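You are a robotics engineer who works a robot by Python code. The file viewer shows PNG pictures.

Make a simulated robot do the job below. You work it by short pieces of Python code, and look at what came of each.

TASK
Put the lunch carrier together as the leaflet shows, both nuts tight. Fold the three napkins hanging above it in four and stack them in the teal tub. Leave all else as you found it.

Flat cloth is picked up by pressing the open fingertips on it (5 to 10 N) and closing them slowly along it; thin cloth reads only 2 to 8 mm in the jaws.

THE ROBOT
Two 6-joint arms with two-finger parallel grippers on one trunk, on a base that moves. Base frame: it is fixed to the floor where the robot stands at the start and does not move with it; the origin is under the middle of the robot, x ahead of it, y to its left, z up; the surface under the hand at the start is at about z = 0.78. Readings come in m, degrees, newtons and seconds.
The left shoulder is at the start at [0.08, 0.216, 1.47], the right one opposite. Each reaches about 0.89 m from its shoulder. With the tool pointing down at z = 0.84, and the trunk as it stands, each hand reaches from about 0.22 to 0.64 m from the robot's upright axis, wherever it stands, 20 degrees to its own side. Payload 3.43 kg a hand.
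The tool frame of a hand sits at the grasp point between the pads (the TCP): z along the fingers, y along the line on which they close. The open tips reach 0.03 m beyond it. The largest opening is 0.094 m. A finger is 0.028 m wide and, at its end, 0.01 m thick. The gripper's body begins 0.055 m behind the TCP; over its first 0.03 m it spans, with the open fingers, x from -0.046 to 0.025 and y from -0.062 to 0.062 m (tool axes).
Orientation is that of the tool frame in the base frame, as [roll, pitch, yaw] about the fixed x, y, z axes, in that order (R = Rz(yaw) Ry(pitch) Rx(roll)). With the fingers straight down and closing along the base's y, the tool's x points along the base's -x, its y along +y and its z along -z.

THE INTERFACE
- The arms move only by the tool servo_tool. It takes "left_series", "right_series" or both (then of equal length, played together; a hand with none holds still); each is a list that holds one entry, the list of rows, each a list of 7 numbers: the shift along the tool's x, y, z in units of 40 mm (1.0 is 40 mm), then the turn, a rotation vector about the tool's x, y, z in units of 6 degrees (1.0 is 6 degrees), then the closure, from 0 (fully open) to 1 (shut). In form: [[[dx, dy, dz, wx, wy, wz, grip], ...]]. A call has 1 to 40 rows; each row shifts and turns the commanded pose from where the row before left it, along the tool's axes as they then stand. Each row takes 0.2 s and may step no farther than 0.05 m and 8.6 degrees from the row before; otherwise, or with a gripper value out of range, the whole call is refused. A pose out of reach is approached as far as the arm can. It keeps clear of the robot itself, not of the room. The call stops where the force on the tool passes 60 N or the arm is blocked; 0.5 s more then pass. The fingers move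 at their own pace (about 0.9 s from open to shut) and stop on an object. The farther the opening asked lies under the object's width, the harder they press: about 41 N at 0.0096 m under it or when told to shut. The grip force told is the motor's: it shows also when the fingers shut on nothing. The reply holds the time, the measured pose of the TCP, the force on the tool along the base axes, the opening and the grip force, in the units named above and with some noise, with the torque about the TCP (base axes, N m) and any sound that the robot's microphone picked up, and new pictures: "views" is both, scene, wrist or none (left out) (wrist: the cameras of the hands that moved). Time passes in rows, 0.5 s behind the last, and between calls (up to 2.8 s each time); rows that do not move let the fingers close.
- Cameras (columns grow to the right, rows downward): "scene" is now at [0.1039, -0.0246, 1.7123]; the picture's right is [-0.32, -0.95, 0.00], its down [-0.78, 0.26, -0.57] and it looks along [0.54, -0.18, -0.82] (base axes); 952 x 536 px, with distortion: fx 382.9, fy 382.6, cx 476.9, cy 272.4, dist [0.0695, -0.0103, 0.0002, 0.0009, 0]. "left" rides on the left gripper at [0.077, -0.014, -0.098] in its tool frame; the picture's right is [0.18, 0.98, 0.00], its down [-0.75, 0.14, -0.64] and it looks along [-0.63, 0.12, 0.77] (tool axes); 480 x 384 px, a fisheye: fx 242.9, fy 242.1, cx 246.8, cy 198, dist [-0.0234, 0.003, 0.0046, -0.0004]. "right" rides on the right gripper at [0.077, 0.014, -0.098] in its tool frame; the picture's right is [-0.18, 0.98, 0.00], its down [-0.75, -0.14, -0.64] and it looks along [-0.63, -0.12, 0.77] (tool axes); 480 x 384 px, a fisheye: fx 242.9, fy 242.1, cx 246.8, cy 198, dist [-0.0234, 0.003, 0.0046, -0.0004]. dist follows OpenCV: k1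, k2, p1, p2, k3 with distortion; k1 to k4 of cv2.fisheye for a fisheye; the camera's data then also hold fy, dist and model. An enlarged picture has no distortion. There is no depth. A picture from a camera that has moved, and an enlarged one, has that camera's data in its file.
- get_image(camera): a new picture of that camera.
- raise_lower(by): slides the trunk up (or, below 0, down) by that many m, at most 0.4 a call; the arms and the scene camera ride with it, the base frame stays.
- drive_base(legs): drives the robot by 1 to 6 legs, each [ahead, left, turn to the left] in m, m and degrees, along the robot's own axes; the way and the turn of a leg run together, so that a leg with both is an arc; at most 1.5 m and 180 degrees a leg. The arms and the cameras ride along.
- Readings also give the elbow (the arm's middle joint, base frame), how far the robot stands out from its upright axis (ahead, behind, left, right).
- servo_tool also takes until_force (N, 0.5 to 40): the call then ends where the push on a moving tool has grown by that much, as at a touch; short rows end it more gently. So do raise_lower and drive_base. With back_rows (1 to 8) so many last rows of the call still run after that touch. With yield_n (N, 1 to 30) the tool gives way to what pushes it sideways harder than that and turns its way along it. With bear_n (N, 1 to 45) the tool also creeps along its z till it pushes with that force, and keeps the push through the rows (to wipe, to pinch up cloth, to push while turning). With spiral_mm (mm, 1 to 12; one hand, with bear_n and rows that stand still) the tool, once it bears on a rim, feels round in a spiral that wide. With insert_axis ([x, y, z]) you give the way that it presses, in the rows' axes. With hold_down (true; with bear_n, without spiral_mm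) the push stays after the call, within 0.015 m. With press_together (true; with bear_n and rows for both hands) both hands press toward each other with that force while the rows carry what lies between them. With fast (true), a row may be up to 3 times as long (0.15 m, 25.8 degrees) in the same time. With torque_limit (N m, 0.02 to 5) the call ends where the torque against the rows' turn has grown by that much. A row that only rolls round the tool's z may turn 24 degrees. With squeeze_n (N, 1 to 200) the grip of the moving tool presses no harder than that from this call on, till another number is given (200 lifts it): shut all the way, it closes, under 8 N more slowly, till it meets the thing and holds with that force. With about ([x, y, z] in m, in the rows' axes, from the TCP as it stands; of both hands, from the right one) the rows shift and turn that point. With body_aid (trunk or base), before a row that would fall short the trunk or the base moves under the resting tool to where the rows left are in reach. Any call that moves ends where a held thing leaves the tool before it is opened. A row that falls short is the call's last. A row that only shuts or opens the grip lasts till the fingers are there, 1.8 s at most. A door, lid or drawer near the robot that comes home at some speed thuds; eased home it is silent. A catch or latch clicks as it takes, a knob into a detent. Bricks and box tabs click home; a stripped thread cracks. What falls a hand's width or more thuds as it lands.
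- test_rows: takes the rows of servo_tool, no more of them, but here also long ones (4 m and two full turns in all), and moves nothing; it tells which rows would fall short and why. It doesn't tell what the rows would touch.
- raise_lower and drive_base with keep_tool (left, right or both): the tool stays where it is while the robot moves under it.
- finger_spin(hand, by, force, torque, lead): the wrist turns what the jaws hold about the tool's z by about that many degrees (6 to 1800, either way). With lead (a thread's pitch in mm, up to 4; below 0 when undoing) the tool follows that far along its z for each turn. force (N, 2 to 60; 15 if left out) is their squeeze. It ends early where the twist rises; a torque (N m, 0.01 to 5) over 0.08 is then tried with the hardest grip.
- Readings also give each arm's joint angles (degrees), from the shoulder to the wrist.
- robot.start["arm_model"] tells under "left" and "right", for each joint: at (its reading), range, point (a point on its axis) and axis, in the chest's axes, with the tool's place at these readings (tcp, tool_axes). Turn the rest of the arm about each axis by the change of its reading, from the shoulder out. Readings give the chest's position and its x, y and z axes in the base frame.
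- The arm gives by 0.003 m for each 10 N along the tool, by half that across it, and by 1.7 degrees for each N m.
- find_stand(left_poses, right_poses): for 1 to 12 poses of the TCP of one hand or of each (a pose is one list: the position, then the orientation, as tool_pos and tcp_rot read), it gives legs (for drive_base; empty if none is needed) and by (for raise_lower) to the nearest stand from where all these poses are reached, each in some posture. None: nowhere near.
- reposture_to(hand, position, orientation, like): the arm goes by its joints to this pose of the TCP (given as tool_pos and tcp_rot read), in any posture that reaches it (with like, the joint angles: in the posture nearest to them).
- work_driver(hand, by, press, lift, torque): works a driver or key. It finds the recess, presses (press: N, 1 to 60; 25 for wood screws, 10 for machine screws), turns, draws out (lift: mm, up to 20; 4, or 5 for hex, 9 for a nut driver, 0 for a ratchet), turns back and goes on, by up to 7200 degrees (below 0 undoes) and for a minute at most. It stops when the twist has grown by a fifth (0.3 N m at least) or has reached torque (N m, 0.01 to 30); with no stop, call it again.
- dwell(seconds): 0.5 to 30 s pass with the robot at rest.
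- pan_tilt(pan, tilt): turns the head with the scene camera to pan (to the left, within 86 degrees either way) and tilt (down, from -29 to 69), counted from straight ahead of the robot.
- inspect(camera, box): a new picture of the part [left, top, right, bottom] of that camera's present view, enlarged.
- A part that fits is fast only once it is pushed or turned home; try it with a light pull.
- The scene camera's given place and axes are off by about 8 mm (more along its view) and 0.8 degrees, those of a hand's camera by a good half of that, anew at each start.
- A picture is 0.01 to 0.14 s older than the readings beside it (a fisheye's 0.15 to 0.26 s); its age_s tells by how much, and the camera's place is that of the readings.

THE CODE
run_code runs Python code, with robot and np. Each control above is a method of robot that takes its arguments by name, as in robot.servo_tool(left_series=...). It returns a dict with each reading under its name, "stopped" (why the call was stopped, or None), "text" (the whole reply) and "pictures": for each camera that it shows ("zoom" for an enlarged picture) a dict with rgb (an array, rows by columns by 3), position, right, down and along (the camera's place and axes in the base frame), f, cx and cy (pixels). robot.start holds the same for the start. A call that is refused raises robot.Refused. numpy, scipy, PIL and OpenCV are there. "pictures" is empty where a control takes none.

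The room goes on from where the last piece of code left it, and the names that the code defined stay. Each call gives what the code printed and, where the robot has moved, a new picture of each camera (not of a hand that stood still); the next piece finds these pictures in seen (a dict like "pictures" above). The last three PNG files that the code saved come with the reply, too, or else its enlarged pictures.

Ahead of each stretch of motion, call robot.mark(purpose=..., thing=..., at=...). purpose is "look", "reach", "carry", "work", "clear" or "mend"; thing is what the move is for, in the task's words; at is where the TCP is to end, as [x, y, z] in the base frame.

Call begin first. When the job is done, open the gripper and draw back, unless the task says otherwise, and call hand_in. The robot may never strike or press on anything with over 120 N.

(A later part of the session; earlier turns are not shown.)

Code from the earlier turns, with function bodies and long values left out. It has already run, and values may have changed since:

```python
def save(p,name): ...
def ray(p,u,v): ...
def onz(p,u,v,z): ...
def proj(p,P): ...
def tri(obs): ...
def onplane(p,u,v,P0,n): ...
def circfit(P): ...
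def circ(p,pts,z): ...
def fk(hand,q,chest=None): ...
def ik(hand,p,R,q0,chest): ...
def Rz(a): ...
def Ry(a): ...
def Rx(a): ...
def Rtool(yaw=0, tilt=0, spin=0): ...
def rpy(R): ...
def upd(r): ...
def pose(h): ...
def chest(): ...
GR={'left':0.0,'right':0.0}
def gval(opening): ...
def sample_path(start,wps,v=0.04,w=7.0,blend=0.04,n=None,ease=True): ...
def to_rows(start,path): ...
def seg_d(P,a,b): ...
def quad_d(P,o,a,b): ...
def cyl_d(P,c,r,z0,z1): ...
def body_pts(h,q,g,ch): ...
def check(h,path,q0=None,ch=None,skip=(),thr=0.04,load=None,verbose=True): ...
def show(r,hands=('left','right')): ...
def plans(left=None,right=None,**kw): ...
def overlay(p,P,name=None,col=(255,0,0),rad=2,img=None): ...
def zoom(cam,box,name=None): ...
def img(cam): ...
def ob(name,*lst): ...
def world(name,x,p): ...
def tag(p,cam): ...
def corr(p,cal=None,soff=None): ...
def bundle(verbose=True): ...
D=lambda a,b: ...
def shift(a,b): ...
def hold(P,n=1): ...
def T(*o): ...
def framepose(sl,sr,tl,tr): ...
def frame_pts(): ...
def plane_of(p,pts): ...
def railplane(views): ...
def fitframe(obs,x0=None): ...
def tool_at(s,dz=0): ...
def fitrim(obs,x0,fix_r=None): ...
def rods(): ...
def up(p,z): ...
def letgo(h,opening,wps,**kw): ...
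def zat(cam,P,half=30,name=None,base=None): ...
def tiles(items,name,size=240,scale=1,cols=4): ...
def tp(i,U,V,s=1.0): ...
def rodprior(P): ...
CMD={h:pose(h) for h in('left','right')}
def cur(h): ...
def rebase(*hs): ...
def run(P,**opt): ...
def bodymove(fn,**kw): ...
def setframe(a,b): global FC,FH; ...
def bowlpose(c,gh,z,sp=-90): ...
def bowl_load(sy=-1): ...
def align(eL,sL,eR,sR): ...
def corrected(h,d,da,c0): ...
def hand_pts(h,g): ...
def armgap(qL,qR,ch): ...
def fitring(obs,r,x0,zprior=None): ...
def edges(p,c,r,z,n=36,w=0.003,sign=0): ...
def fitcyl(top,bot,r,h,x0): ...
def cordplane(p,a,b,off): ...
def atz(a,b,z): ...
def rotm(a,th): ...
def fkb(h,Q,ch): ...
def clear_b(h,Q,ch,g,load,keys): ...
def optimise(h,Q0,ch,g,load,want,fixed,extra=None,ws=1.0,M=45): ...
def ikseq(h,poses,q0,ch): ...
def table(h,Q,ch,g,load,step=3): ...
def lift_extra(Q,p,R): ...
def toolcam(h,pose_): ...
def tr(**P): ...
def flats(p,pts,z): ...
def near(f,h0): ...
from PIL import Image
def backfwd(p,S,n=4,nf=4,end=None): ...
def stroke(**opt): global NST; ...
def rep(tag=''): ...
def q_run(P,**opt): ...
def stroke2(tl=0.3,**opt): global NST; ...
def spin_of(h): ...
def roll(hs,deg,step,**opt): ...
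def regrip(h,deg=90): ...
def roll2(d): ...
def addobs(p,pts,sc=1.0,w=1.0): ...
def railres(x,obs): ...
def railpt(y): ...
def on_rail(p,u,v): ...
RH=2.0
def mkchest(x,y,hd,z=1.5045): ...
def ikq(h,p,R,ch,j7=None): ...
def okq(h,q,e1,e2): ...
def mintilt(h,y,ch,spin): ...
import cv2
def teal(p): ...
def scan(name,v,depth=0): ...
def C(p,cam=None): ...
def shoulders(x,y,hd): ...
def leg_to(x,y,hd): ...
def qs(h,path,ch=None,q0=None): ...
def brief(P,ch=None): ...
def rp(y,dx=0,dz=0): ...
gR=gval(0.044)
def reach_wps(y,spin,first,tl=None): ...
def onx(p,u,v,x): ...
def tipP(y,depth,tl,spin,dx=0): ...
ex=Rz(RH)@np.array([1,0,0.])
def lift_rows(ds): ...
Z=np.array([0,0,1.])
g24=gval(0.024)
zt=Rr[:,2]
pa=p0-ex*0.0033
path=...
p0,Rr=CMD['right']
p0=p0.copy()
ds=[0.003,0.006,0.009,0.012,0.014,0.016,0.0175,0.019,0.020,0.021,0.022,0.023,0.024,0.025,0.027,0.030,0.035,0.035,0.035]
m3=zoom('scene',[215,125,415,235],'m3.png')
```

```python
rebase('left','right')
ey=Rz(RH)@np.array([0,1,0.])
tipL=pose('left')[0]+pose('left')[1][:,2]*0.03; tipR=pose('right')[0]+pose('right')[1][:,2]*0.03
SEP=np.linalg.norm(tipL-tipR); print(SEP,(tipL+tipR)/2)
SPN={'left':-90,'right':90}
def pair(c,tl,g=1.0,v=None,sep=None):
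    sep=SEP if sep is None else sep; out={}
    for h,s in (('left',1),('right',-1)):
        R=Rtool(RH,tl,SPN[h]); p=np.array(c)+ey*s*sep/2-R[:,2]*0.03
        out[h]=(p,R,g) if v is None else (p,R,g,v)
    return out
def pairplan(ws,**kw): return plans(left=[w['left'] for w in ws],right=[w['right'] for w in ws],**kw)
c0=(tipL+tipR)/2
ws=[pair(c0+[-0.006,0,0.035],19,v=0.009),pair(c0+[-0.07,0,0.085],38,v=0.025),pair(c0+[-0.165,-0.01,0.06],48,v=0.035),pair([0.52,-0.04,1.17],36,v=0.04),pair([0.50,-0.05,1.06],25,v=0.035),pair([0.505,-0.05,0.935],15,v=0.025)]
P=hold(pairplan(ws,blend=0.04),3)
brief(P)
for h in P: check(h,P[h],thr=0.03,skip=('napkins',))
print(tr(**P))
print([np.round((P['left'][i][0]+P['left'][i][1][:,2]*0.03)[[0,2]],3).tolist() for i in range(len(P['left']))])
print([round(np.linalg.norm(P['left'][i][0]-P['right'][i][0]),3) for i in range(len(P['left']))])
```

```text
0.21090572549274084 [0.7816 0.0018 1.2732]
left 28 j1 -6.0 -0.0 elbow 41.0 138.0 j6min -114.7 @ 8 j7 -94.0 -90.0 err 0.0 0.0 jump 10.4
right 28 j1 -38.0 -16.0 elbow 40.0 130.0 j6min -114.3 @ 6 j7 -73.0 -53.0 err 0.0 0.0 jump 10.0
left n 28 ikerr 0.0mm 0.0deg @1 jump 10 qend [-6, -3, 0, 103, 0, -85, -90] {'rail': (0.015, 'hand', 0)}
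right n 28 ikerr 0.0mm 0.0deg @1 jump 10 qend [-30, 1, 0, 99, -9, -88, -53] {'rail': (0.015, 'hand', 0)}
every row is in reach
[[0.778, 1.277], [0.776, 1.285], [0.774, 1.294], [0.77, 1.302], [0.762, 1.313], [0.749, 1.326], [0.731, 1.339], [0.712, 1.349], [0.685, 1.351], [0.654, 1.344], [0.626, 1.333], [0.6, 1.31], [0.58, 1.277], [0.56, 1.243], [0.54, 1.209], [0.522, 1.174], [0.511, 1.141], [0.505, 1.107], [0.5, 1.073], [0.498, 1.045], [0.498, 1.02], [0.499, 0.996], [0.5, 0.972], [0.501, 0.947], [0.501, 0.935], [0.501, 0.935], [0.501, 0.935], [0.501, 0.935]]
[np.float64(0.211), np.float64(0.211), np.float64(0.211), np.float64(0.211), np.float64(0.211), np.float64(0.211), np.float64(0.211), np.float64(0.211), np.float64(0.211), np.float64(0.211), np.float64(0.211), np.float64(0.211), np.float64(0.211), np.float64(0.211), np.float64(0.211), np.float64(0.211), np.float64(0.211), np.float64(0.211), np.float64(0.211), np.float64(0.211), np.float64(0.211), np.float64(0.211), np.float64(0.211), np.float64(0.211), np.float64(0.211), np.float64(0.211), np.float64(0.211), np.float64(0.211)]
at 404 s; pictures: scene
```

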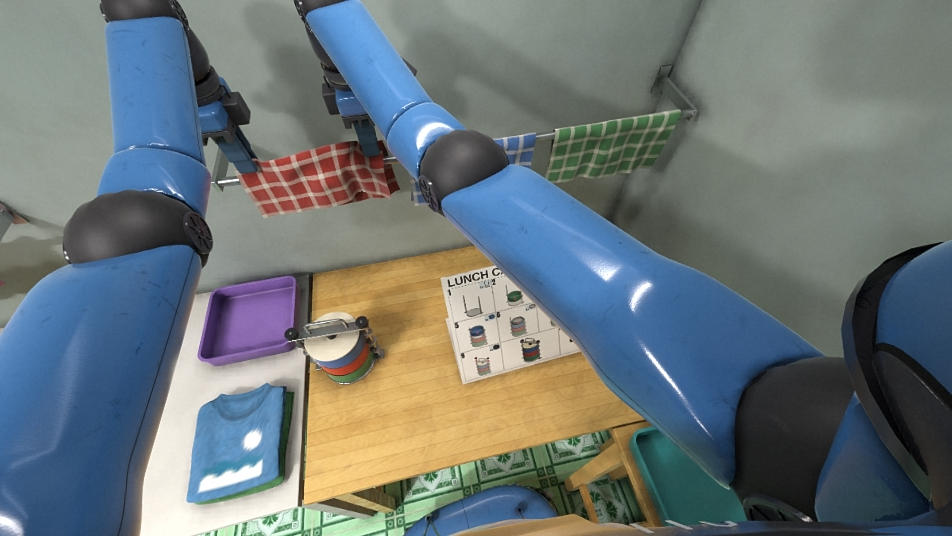

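```python
ws=[pair(c0+[-0.006,0,0.035],21,v=0.008),pair(c0+[-0.07,0,0.082],43,v=0.025),pair(c0+[-0.165,-0.01,0.055],52,v=0.035),pair([0.52,-0.04,1.17],40,v=0.04),pair([0.50,-0.05,1.06],27,v=0.035),pair([0.505,-0.05,0.935],15,v=0.022)]
P=hold(pairplan(ws,blend=0.04),4)
brief(P); t_=tr(**P); print(t_)
if 'every row' in str(t_):
    robot.mark(purpose="carry",thing="red napkin",at=[0.50,0.055,0.96])
    run(P,squeeze_n=25)
    m3=zat('scene',[0.50,-0.05,0.87],half=90,name='m3.png')
```

```text
left 30 j1 -6.0 -0.0 elbow 41.0 140.0 j6min -111.7 @ 5 j7 -94.0 -90.0 err 0.0 0.0 jump 10.5
right 30 j1 -40.0 -16.0 elbow 40.0 131.0 j6min -111.9 @ 5 j7 -73.0 -53.0 err 0.0 0.0 jump 9.9
every row is in reach
t 410.8 stopped None
  left [0.4956, 0.0555, 0.9632] [165.1, -0.1, 91.8] F [0.1, -0.2, 1.6] T [0.12, 0.1, 0.19] gap 0.0097 23.2
  right [0.5014, -0.1555, 0.9631] [-164.9, -0.2, -88.3] F [1.2, 0.3, 0.3] T [0.03, 0.25, -0.03] gap 0.0022 22.8
  | left joints allow a turn about the tool's z of: [80.0, -260.0]
  | right joints allow a turn about the tool's z of: [220.0, -120.0]
  | stops so far: 1
   meas-cmd left [ 2.   0.4 -0.8] [ 0.1  0.1 -0.2]
   meas-cmd right [ 0.5  0.2 -0.9] [-0.2  -0.11 -0.3 ]
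at 411 s; pictures: scene, right, left, m3.png
```

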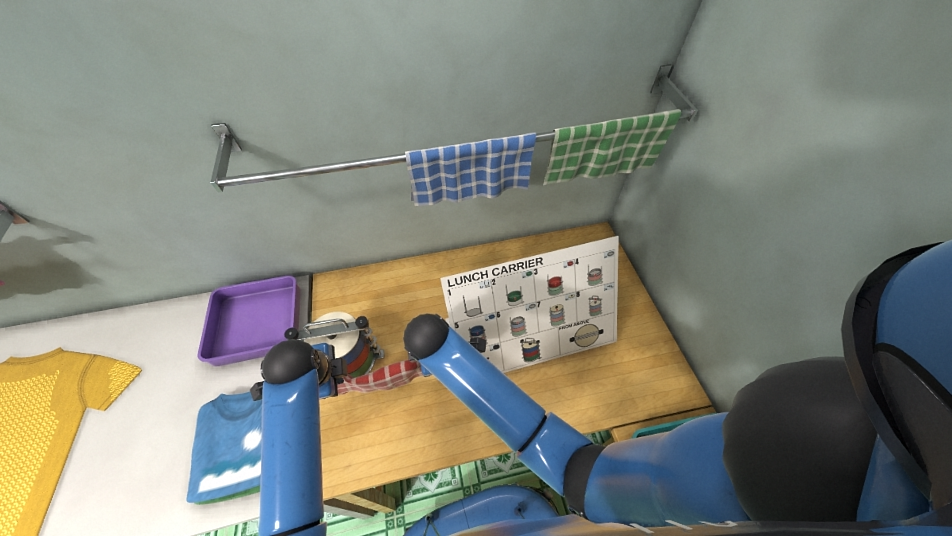

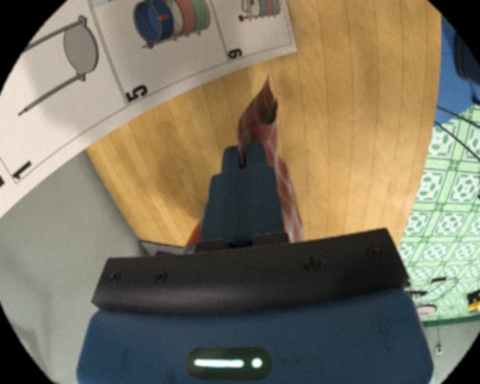

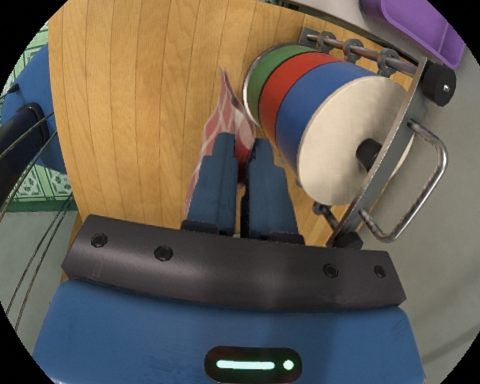

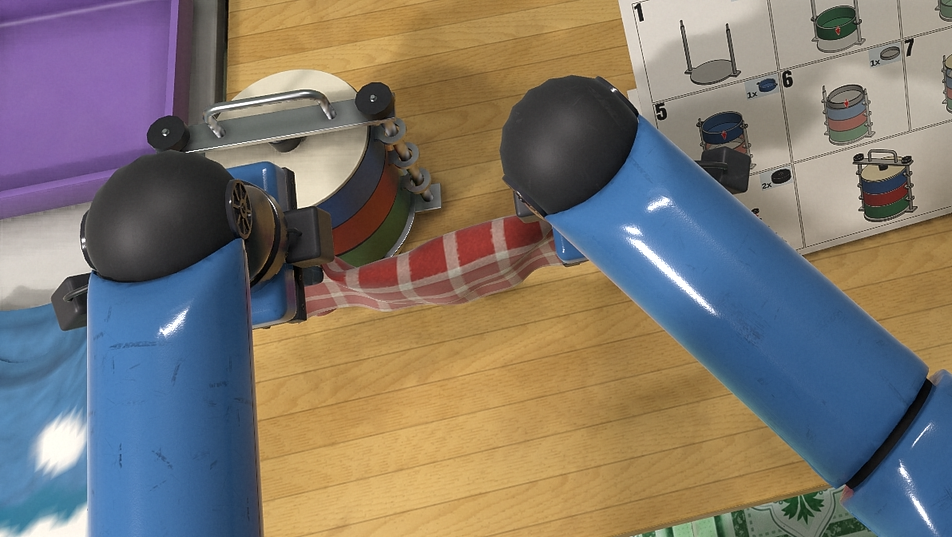

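```python
ws=[pair([0.503,-0.05,0.906],15,v=0.014),pair([0.487,-0.05,0.891],16,v=0.014),pair([0.460,-0.05,0.877],18,v=0.016),pair([0.378,-0.05,0.803],25,v=0.016),pair([0.362,-0.05,0.793],25,v=0.010)]
P=hold(pairplan(ws,blend=0.015),2)
brief(P)
for h in P: check(h,P[h],thr=0.02,skip=('napkins',))
t_=tr(**P); print(t_)
if 'every row' in str(t_):
    run(P)
    m3=zat('scene',[0.42,-0.05,0.78],half=90,name='m3.png')
```

```text
left 18 j1 -6.0 -4.0 elbow 93.0 102.0 j6min -84.2 @ 0 j7 -94.0 -90.0 err 0.0 0.0 jump 3.7
right 18 j1 -58.0 -31.0 elbow 83.0 98.0 j6min -86.9 @ 0 j7 -53.0 -15.0 err 0.0 0.0 jump 4.1
left n 18 ikerr 0.0mm 0.0deg @12 jump 4 qend [-4, -25, 0, 93, 2, -43, -94] {'table': (0.009, 'hand', 17)}
right n 18 ikerr 0.0mm 0.0deg @12 jump 4 qend [-58, -12, 0, 83, -25, -62, -15] {'table': (0.009, 'hand', 17)}
every row is in reach
t 415.0 stopped None
  left [0.347, 0.056, 0.8181] [154.7, 0.0, 91.7] F [0.5, 0.1, 1.0] T [-0.02, 0.03, 0.18] gap 0.0097 23.6
  right [0.3538, -0.1558, 0.8196] [-154.9, -0.3, -88.1] F [0.9, 0.1, 1.6] T [0.06, 0.23, 0.13] gap 0.0022 23.3
  | left joints allow a turn about the tool's z of: [70.0, -260.0]
  | right joints allow a turn about the tool's z of: [180.0, -150.0]
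  | stops so far: 1
   meas-cmd left [ 1.4  1.1 -2.1] [ 0.01 -0.3  -0.3 ]
   meas-cmd right [ 0.8  0.  -0.6] [-0.3  -0.11 -0.1 ]
at 415 s; pictures: scene, right, left, m3.png
```

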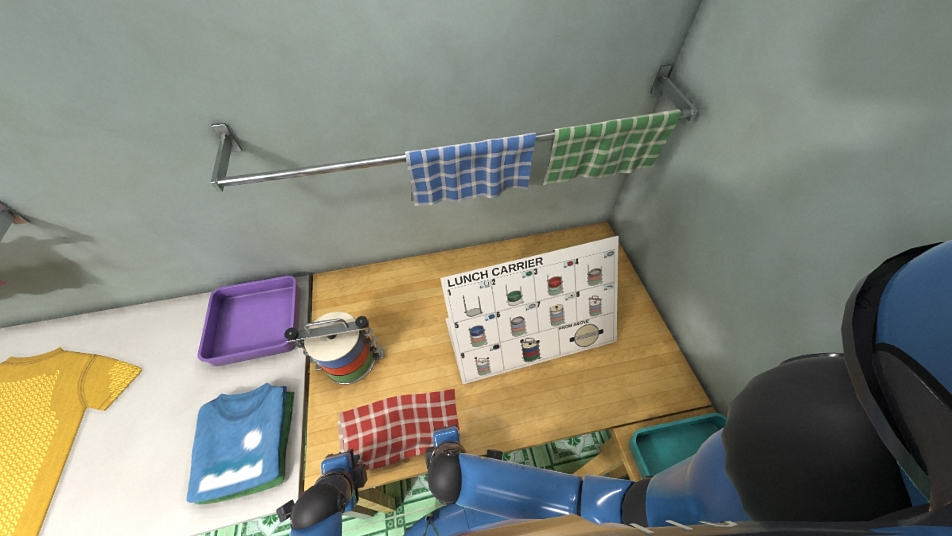

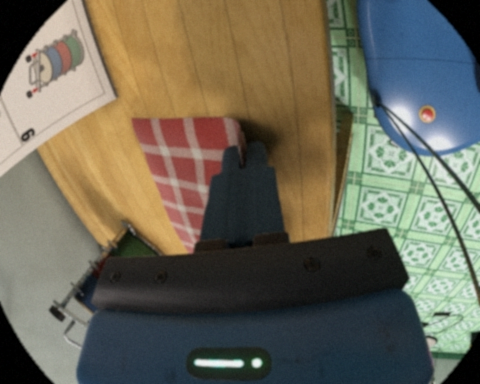

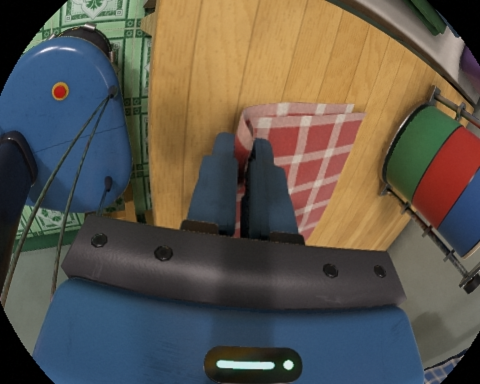

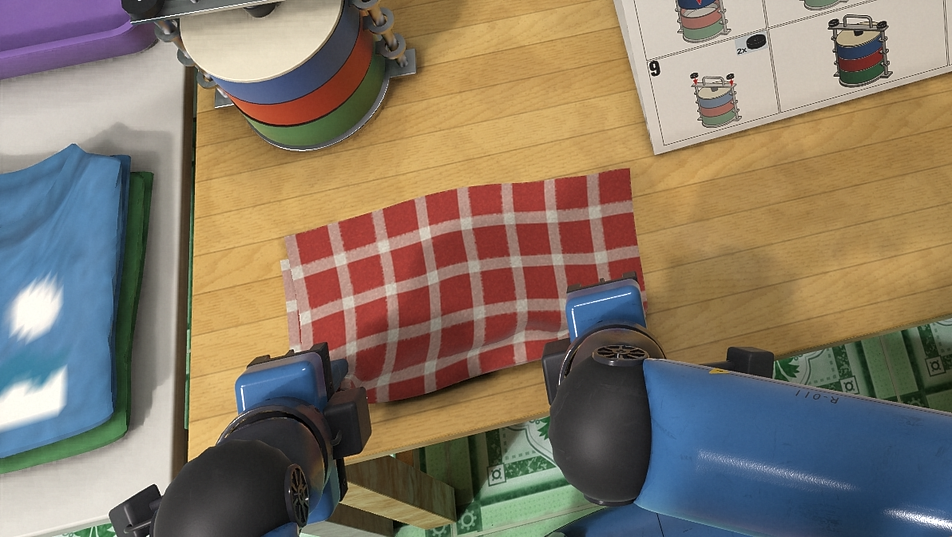

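```python
g28=gval(0.028); gP=gval(0.056)
w0=pair([0.362,-0.05,0.7955],25,g28); w1=pair([0.347,-0.05,0.812],17,g28,v=0.012); w2=pair([0.352,-0.05,0.86],8,g28,v=0.025)
P=plans(left=[w1['left'],w2['left'],(np.array([0.38,0.13,0.98]),Rtool(RH,8,-90),gR)],
        right=[w1['right'],w2['right'],(np.array([0.395,-0.075,0.915]),Rtool(RH,0,35),gP),(np.array([0.405,-0.05,0.89]),Rtool(RH,0,0),gP)],blend=0.02)
# open first, then move
for h in P:
    n=len(P[h]); P[h]=[w0[h],w0[h]]+[(p,R,max(0,min(g28,g))) if i>3 else (p,R,g28) for i,(p,R,g) in enumerate(P[h])]
P=hold(P,2)
brief(P); t_=tr(**P); print(t_)
for h in P: check(h,P[h],thr=0.02,skip=('napkins',))
print([round(float(np.linalg.norm(a[0]-b[0])),3) for a,b in zip(P['left'],P['right'])])
print([np.round(p+R[:,2]*0.03,3).tolist() for p,R,g in P['left']][:8]); print([np.round(p+R[:,2]*0.03,3).tolist() for p,R,g in P['right']][:8])
```

```text
left 22 j1 -5.0 11.0 elbow 93.0 117.0 j6min -96.0 @ 20 j7 -107.0 -92.0 err 0.0 0.0 jump 4.3
right 22 j1 -58.0 -45.0 elbow 76.0 98.0 j6min -91.2 @ 13 j7 -33.0 53.0 err 0.0 0.0 jump 7.1
every row is in reach
left n 22 ikerr 0.0mm 0.0deg @13 jump 4 qend [11, -14, 0, 117, 2, -96, -107] {'table': (0.005, 'hand', 0)}
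right n 22 ikerr 0.0mm 0.0deg @5 jump 7 qend [-46, 10, 0, 76, 0, -86, 53] {'table': (0.005, 'hand', 0)}
[0.211, 0.211, 0.211, 0.211, 0.212, 0.214, 0.21, 0.202, 0.191, 0.181, 0.171, 0.163, 0.16, 0.16, 0.163, 0.169, 0.177, 0.186, 0.197, 0.203, 0.203, 0.203]
[[0.358, 0.055, 0.796], [0.358, 0.055, 0.796], [0.357, 0.055, 0.795], [0.354, 0.055, 0.799], [0.35, 0.055, 0.803], [0.348, 0.055, 0.808], [0.346, 0.055, 0.813], [0.345, 0.055, 0.821]]
[[0.366, -0.155, 0.796], [0.366, -0.155, 0.796], [0.362, -0.155, 0.798], [0.355, -0.155, 0.808], [0.352, -0.155, 0.825], [0.355, -0.155, 0.848], [0.359, -0.148, 0.86], [0.363, -0.14, 0.865]]
at 415 s; pictures: scene
```

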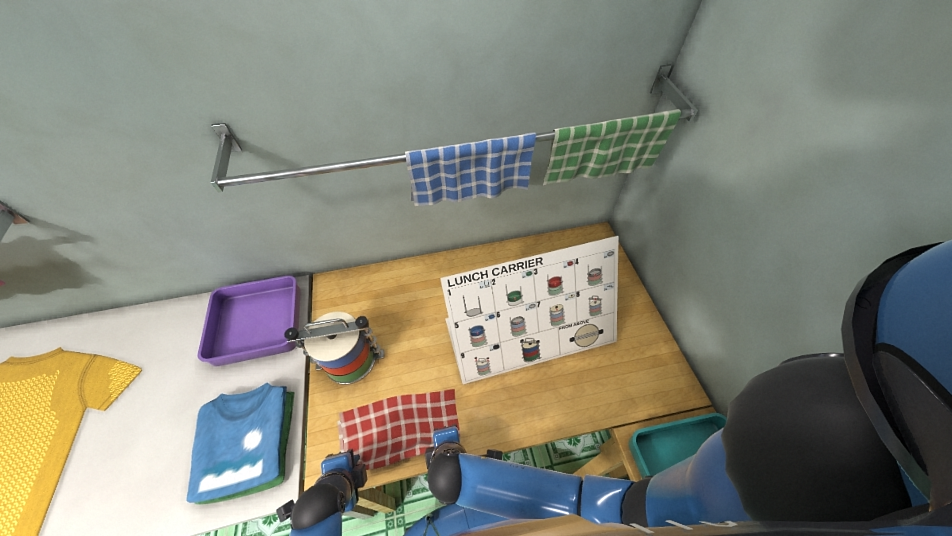

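```python
def pad(P):
    n=max(len(v) for v in P.values()); return {h:list(v)+[v[-1]]*(n-len(v)) for h,v in P.items()}
def release_paths(cx,cy,ztip,tl,endL,endR,g_open=None):
    g=g28 if g_open is None else g_open
    w0=pair([cx,cy,ztip+0.0025],tl,g); w1=pair([cx-0.015,cy,ztip+0.019],tl-8,g,v=0.012); w2=pair([cx-0.012,cy,ztip+0.06],tl-15,g,v=0.025)
    out={}
    for h,e in (('left',endL),('right',endR)):
        out[h]=[w0[h],w0[h]]+list(sample_path(w0[h],[w1[h],w2[h]]+e,blend=0.02))
    return pad(out)
P=hold(release_paths(0.362,-0.05,0.793,25,[(np.array([0.40,0.14,0.97]),Rtool(RH,8,-90),gR)],[(np.array([0.395,-0.075,0.915]),Rtool(RH,0,35),gP),(np.array([0.405,-0.05,0.89]),Rtool(RH,0,0),gP)]),2)
brief(P); t_=tr(**P); print(t_)
print([round(float(np.linalg.norm(a[0]-b[0])),3) for a,b in zip(P['left'],P['right'])]); print([round(g,2) for p,R,g in P['right']])
if 'every row' in str(t_):
    robot.mark(purpose="clear",thing="red napkin",at=[0.405,-0.05,0.89])
    run(P)
    m3=zat('scene',[0.42,-0.05,0.78],half=90,name='m3.png'); k1=img('right'); Image.fromarray(k1['rgb']).resize((960,768),Image.BICUBIC).save('k1.png')
```

```text
left 22 j1 -4.0 11.0 elbow 93.0 113.0 j6min -94.7 @ 10 j7 -108.0 -93.0 err 0.0 0.0 jump 9.5
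right 22 j1 -58.0 -45.0 elbow 76.0 97.0 j6min -91.1 @ 13 j7 -33.0 53.0 err 0.0 0.0 jump 6.9
every row is in reach
[0.211, 0.211, 0.211, 0.211, 0.211, 0.21, 0.226, 0.244, 0.264, 0.269, 0.258, 0.247, 0.236, 0.227, 0.221, 0.217, 0.213, 0.21, 0.208, 0.206, 0.206, 0.206]
[0.7, 0.7, 0.7, 0.7, 0.7, 0.7, 0.67, 0.63, 0.6, 0.56, 0.52, 0.49, 0.45, 0.42, 0.4, 0.4, 0.4, 0.4, 0.4, 0.4, 0.4, 0.4]
t 419.5 stopped None
  left [0.4013, 0.1409, 0.9688] [171.7, 0.2, 91.6] F [-0.5, 0.0, -0.2] T [-0.05, -0.14, 0.11] gap 0.0447 0.1
  right [0.4063, -0.0502, 0.889] [-179.9, 0.2, -178.4] F [1.0, -0.8, -0.5] T [-0.01, 0.31, 0.01] gap 0.0553 0.0
  | left joints allow a turn about the tool's z of: [60.0, -280.0]
  | right joints allow a turn about the tool's z of: [120.0, -220.0]
  | stops so far: 1
   meas-cmd left [ 1.3  0.9 -1.2] [-0.19 -0.31 -0.4 ]
   meas-cmd right [ 1.3 -0.2 -1. ] [-0.09 -0.2  -0.4 ]
at 420 s; pictures: scene, right, left, m3.png, k1.png
```

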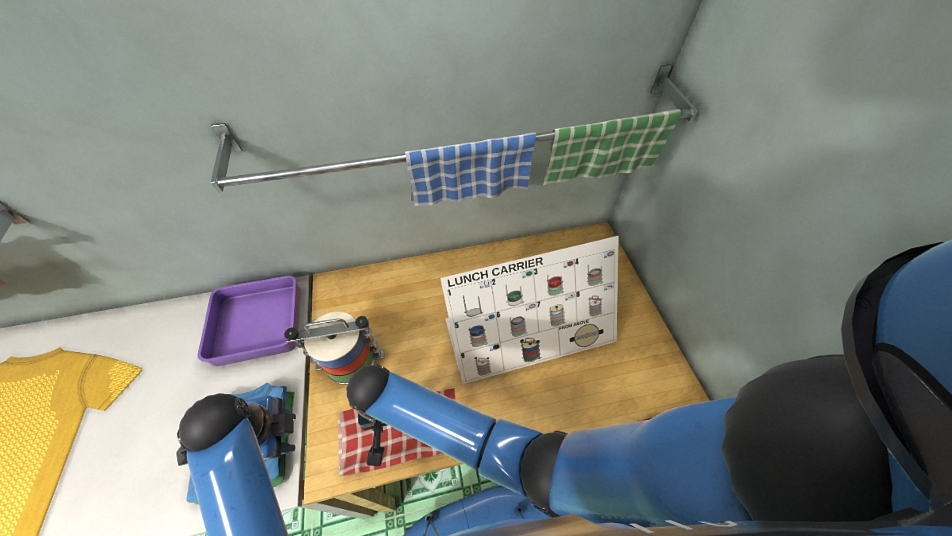

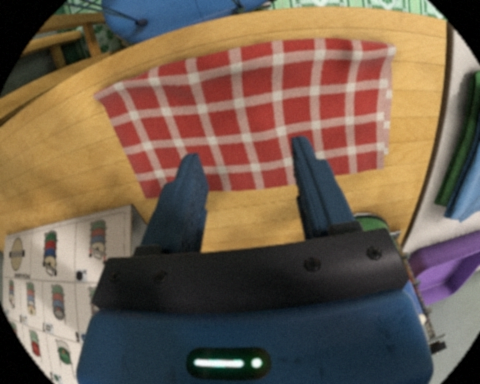

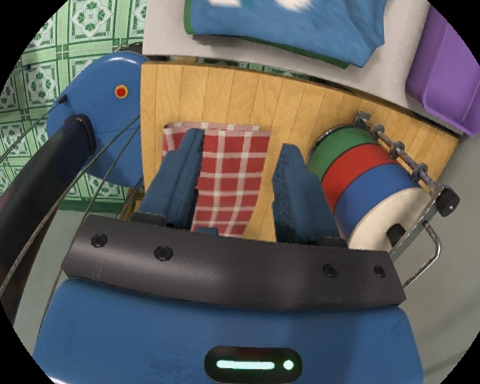

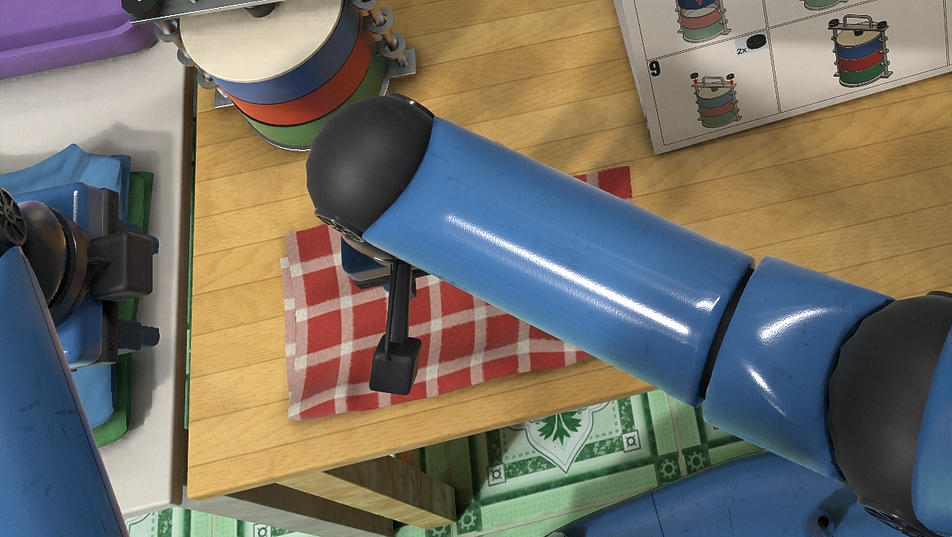

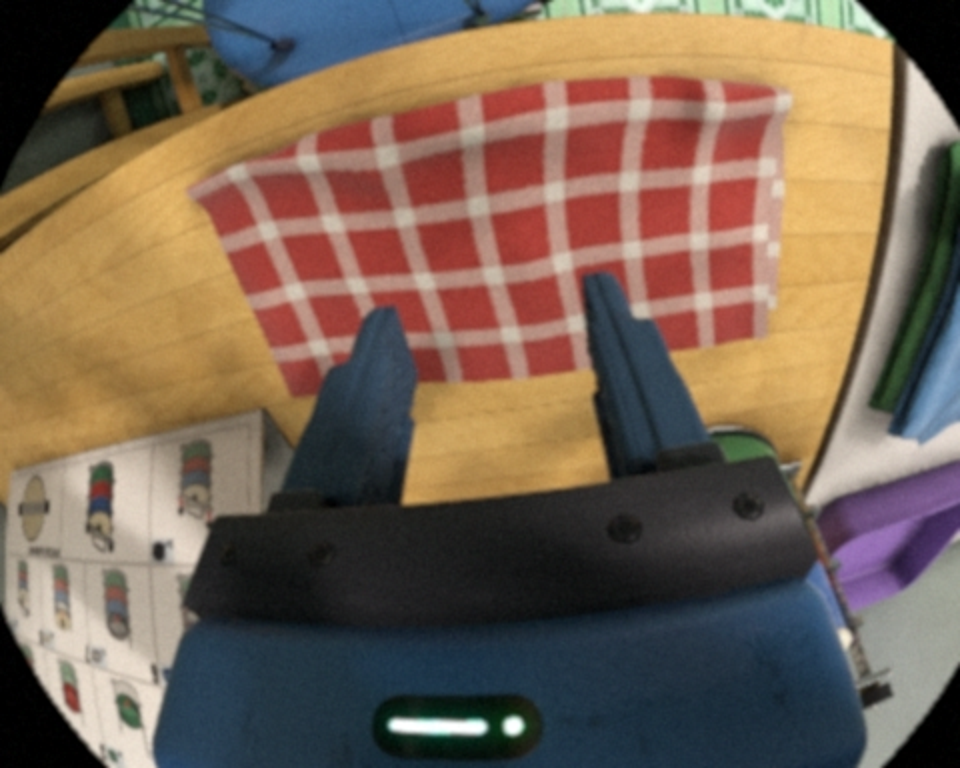

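```python
def projN(c,X):
    d=X-np.array(c['position']); x=d@np.array(c['right']); y=d@np.array(c['down']); z=d@np.array(c['along'])
    f=c['f']; fy=c.get('fy',f); dist=c.get('dist'); model=c.get('model')
    if dist is None: return c['cx']+f*x/z, c['cy']+fy*y/z
    if len(dist)==4:
        r=np.hypot(x,y); th=np.arctan2(r,z); k=dist; td=th*(1+k[0]*th**2+k[1]*th**4+k[2]*th**6+k[3]*th**8)
        return c['cx']+f*td*x/np.maximum(r,1e-9), c['cy']+fy*td*y/np.maximum(r,1e-9)
    a=x/z;b=y/z;r2=a*a+b*b;k1_,k2_,p1,p2,k3=dist; s=1+k1_*r2+k2_*r2**2+k3*r2**3
    return c['cx']+f*(a*s+2*p1*a*b+p2*(r2+2*a*a)), c['cy']+fy*(b*s+p1*(r2+2*b*b)+2*p2*a*b)
def ortho(p,x0,x1,y0,y1,z,name=None,sc=2500,grid=0.05):
    c=corr(p); xs=np.arange(x1,x0,-1/sc); ys=np.arange(y1,y0,-1/sc)
    X=np.stack(np.broadcast_arrays(xs[:,None],ys[None,:],z),-1)
    u,v=projN(c,X)
    im=cv2.remap(np.ascontiguousarray(p['rgb']).astype(np.uint8),u.astype(np.float32),v.astype(np.float32),cv2.INTER_CUBIC)
    if grid:
        for gx in np.arange(np.ceil(x0/grid)*grid,x1,grid):
            r=int((x1-gx)*sc); cv2.line(im,(0,r),(14,r),(255,255,0),1); cv2.putText(im,'%.2f'%gx,(16,r+4),0,0.45,(255,255,0),1)
            for gy in np.arange(np.ceil(y0/grid)*grid,y1,grid):
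                cc=int((y1-gy)*sc); cv2.drawMarker(im,(cc,r),(0,255,255),cv2.MARKER_CROSS,7,1)
        for gy in np.arange(np.ceil(y0/grid)*grid,y1,grid):
            cc=int((y1-gy)*sc); cv2.putText(im,'%.2f'%gy,(cc-18,14),0,0.45,(255,255,0),1)
    if name: Image.fromarray(im).save(name)
    global OW; OW=lambda u,v,x1=x1,y1=y1,sc=sc: np.array([x1-v/sc,y1-u/sc])
    return im
_=ortho(k1,0.30,0.52,-0.23,0.13,0.784,'o1.png')
k2=zat('left',[0.41,0.07,0.783],half=65,name='k2.png')
```

```text
at 420 s; pictures: o1.png, k2.png
```

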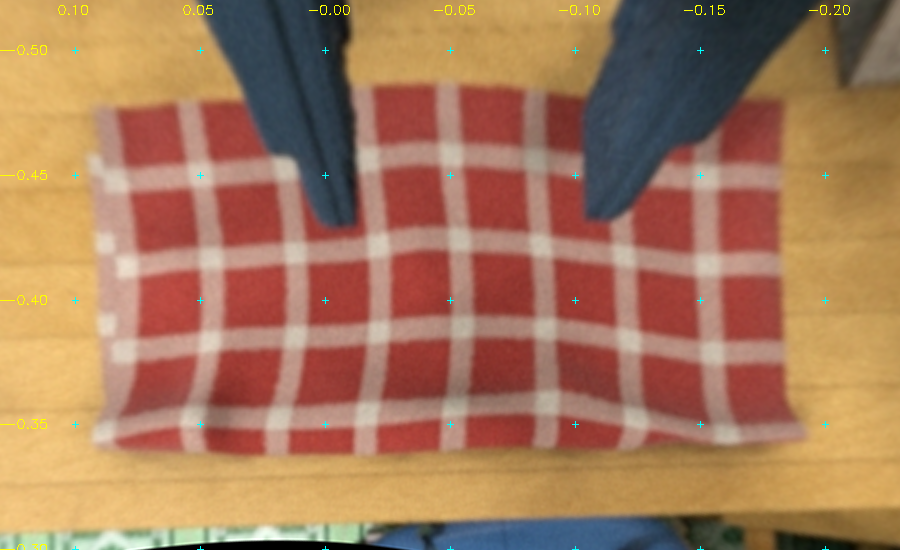

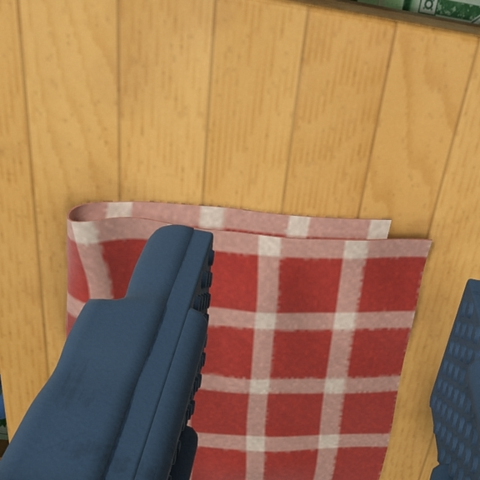

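```python
rebase('left','right')
robot.mark(purpose="reach",thing="red napkin",at=[0.408,-0.048,0.812])
Rp=Rtool(0.5,0,0); gP=gval(0.060)
P=plans(right=[(np.array([0.408,-0.048,0.84]),Rp,gP,0.025),(np.array([0.408,-0.048,0.8165]),Rp,gP,0.012)],blend=0.01)
run(P)
def pinch(h,g0,n=10,bear=7,pre=4,**opt):
    rows=[[0,0,0,0,0,0,g0]]*pre+[[0,0,0,0,0,0,float(g)] for g in np.linspace(g0,1,n+1)[1:]]+[[0,0,0,0,0,0,1.0]]*2
    r=robot.servo_tool(**{h+'_series':[rows]},bear_n=bear,**opt); upd(r); GR[h]=1.0; show(r); rebase(h); return r
robot.mark(purpose="work",thing="red napkin",at=[0.408,-0.048,0.811])
r=pinch('right',gP,squeeze_n=30)
k1=img('right'); Image.fromarray(k1['rgb']).resize((960,768),Image.BICUBIC).save('k1.png')
k2=zat('left',[0.41,-0.03,0.79],half=70,name='k2.png')
```

```text
t 420.9 stopped None
  right [0.4074, -0.0477, 0.8158] [-179.7, 0.1, -179.4] F [0.9, -1.2, 1.3] T [0.12, 0.34, 0.03] gap 0.0594 0.0
  | right joints allow a turn about the tool's z of: [110.0, -220.0]
  | stops so far: 1
   meas-cmd right [-0.6  0.3 -0.7] [-0.3 -0.1  0.1]
t 426.5 stopped None
  left [0.401, 0.141, 0.969] [171.6, 0.2, 91.6] F [-0.2, -0.3, 0.1] T [-0.02, -0.05, 0.14] gap 0.0447 0.0
  right [0.4079, -0.0474, 0.8115] [179.8, 0.1, -179.2] F [0.6, -1.1, 6.6] T [0.08, 0.3, -0.15] gap 0.0025 25.4
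  | right joints allow a turn about the tool's z of: [110.0, -220.0]
  | stops so far: 1
at 427 s; pictures: scene, right, k1.png, k2.png
```

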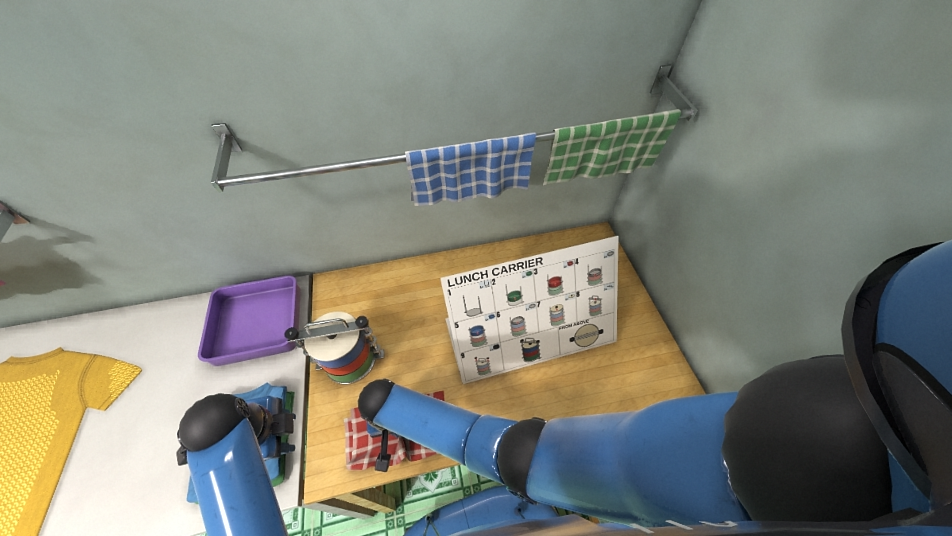

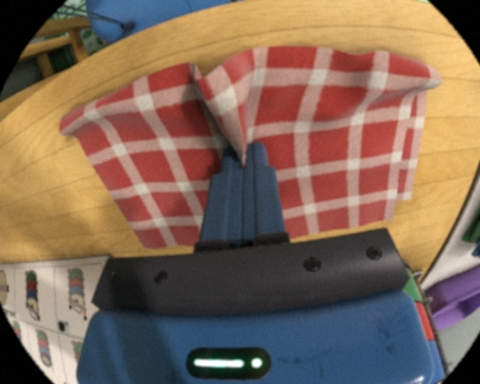

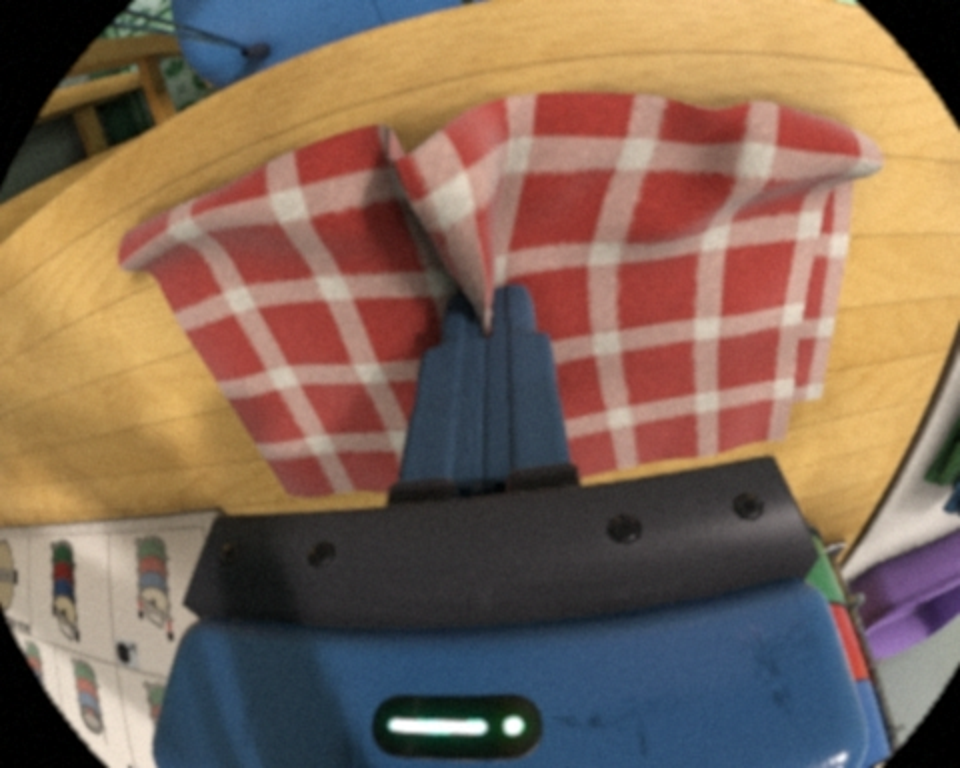

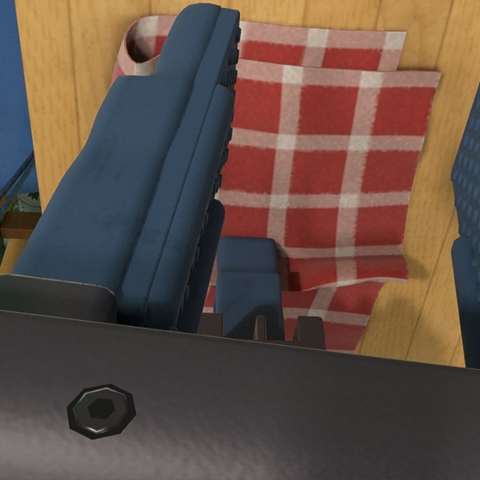

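```python
_=ortho(k1,0.30,0.52,-0.23,0.13,0.783,'o1.png')
k3=zoom('right',[170,40,300,170],'k3.png')
m3=zat('scene',[0.40,-0.05,0.78],half=60,name='m3.png')
```

```text
at 427 s; pictures: o1.png, k3.png, m3.png
```

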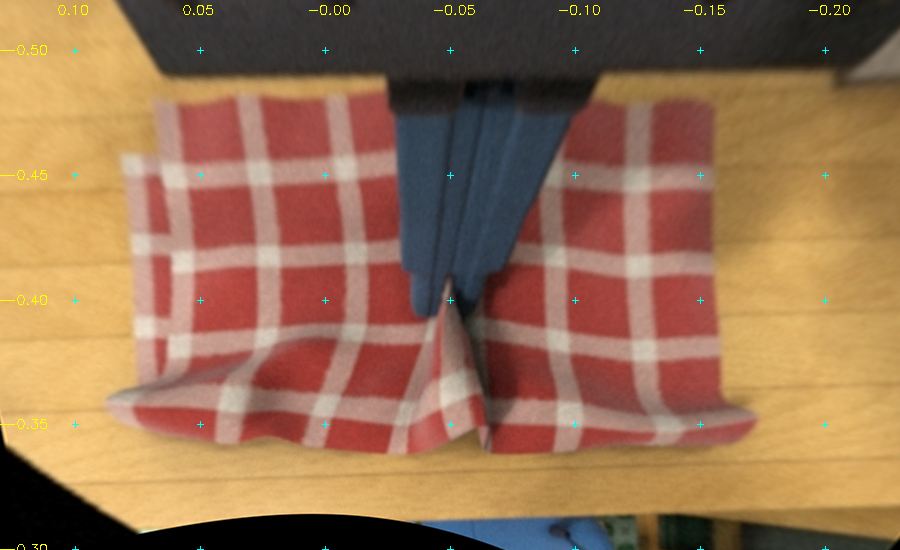

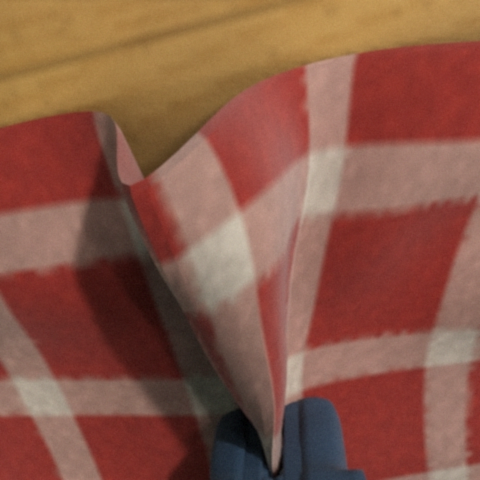

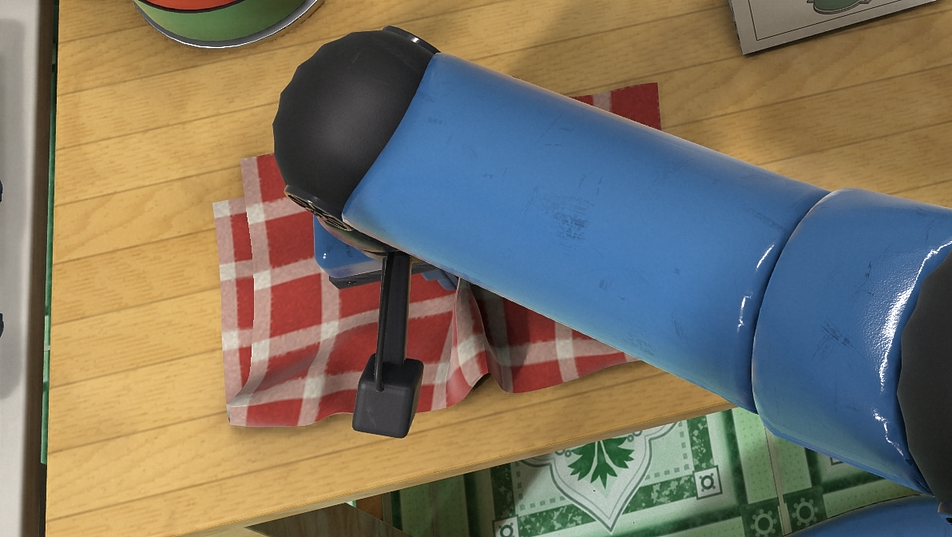

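```python
robot.mark(purpose="work",thing="red napkin",at=[0.408,-0.048,0.87])
p0,Rr=CMD['right']; p0=p0.copy()
P=hold(plans(right=[(p0+Z*0.06,Rr,1.0,0.012)]),1)
run(P)
k1=img('right'); Image.fromarray(k1['rgb']).resize((960,768),Image.BICUBIC).save('k1.png')
k2=zat('left',[0.42,-0.03,0.80],half=70,name='k2.png')
m3=zat('scene',[0.40,-0.05,0.78],half=60,name='m3.png')
```

```text
t 428.1 stopped None
  right [0.4075, -0.0479, 0.8696] [179.9, 0.1, -179.2] F [0.8, -1.5, -1.5] T [0.22, 0.23, -0.05] gap 0.0024 25.0
  | right joints allow a turn about the tool's z of: [110.0, -220.0]
  | stops so far: 1
   meas-cmd right [-0.4 -0.5 -1.9] [-0.1 -0.  -0. ]
at 428 s; pictures: scene, right, k1.png, k2.png, m3.png
```

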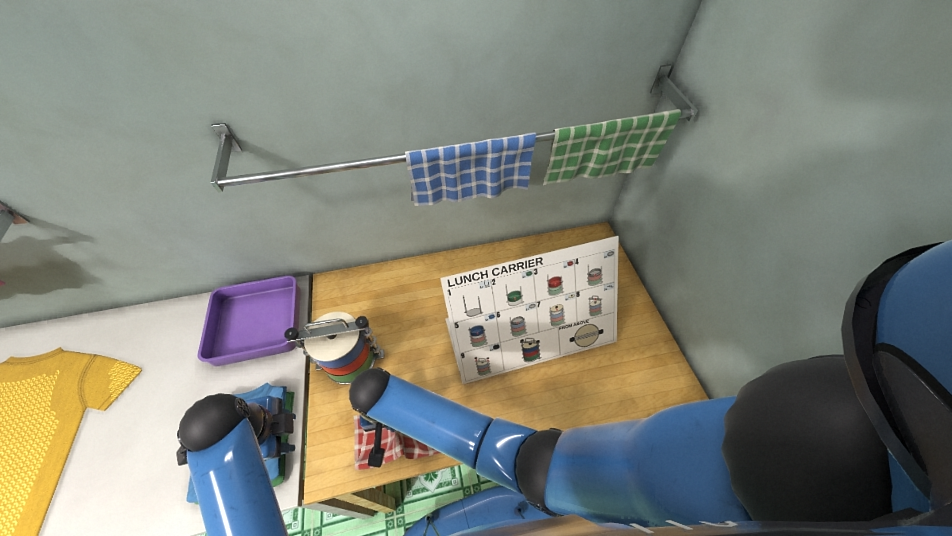

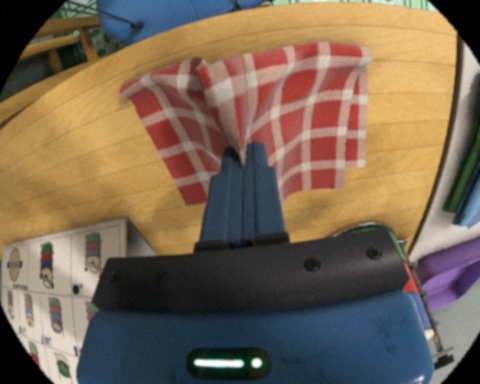

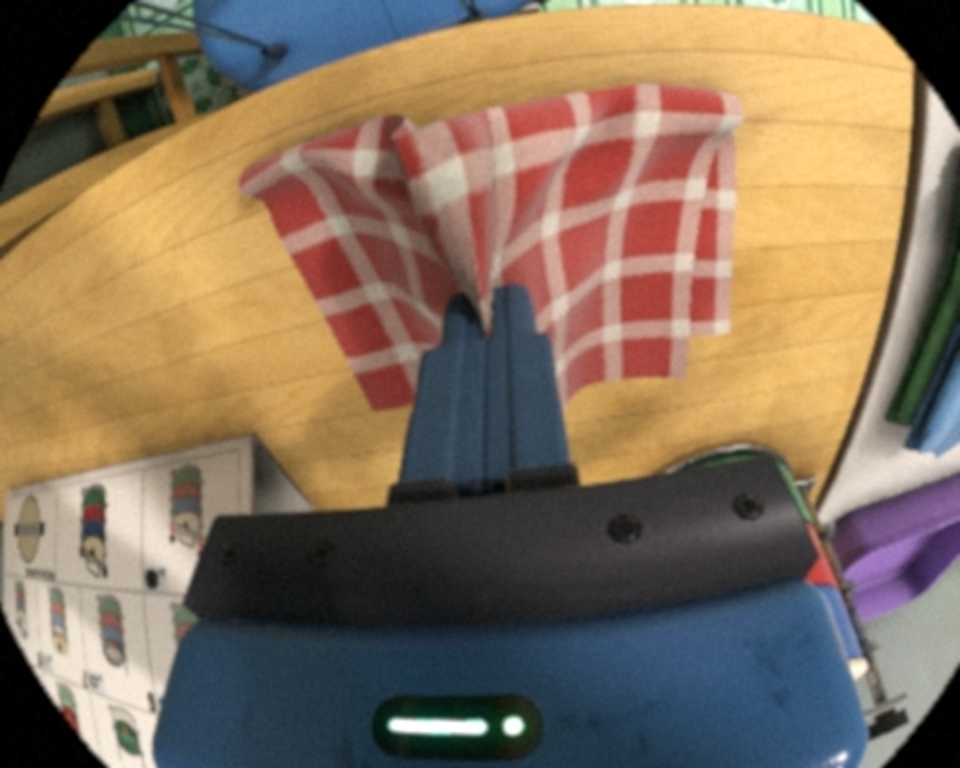

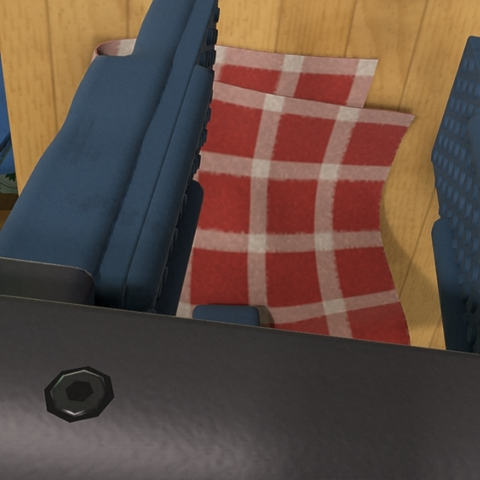

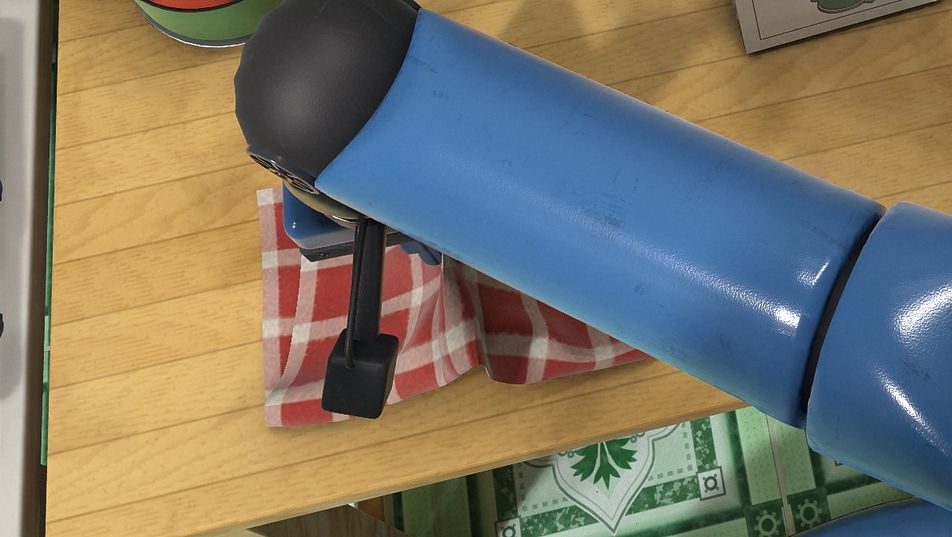

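```python
p0,Rr=CMD['right']; p0=p0.copy()
robot.mark(purpose="work",thing="red napkin",at=[0.408,-0.048,0.99])
P=hold(plans(right=[(np.r_[p0[:2],0.935],Rr,1.0,0.014),(np.r_[p0[:2],0.99],Rr,1.0,0.025)],blend=0.02),3)
run(P)
k1=img('right'); Image.fromarray(k1['rgb']).resize((960,768),Image.BICUBIC).save('k1.png')
k2=img('left'); Image.fromarray(k2['rgb']).resize((960,768),Image.BICUBIC).save('k2.png')
m3=zat('scene',[0.40,-0.05,0.88],half=60,name='m3.png')
```

```text
t 430.4 stopped None
  right [0.4073, -0.0479, 0.9874] [179.9, 0.1, -179.2] F [0.5, -1.3, -0.4] T [0.26, 0.37, -0.18] gap 0.0025 25.2
  | right joints allow a turn about the tool's z of: [110.0, -220.0]
  | stops so far: 1
   meas-cmd right [-0.6 -0.5 -2.6] [-0.1 -0.  -0. ]
at 431 s; pictures: scene, right, k1.png, k2.png, m3.png
```

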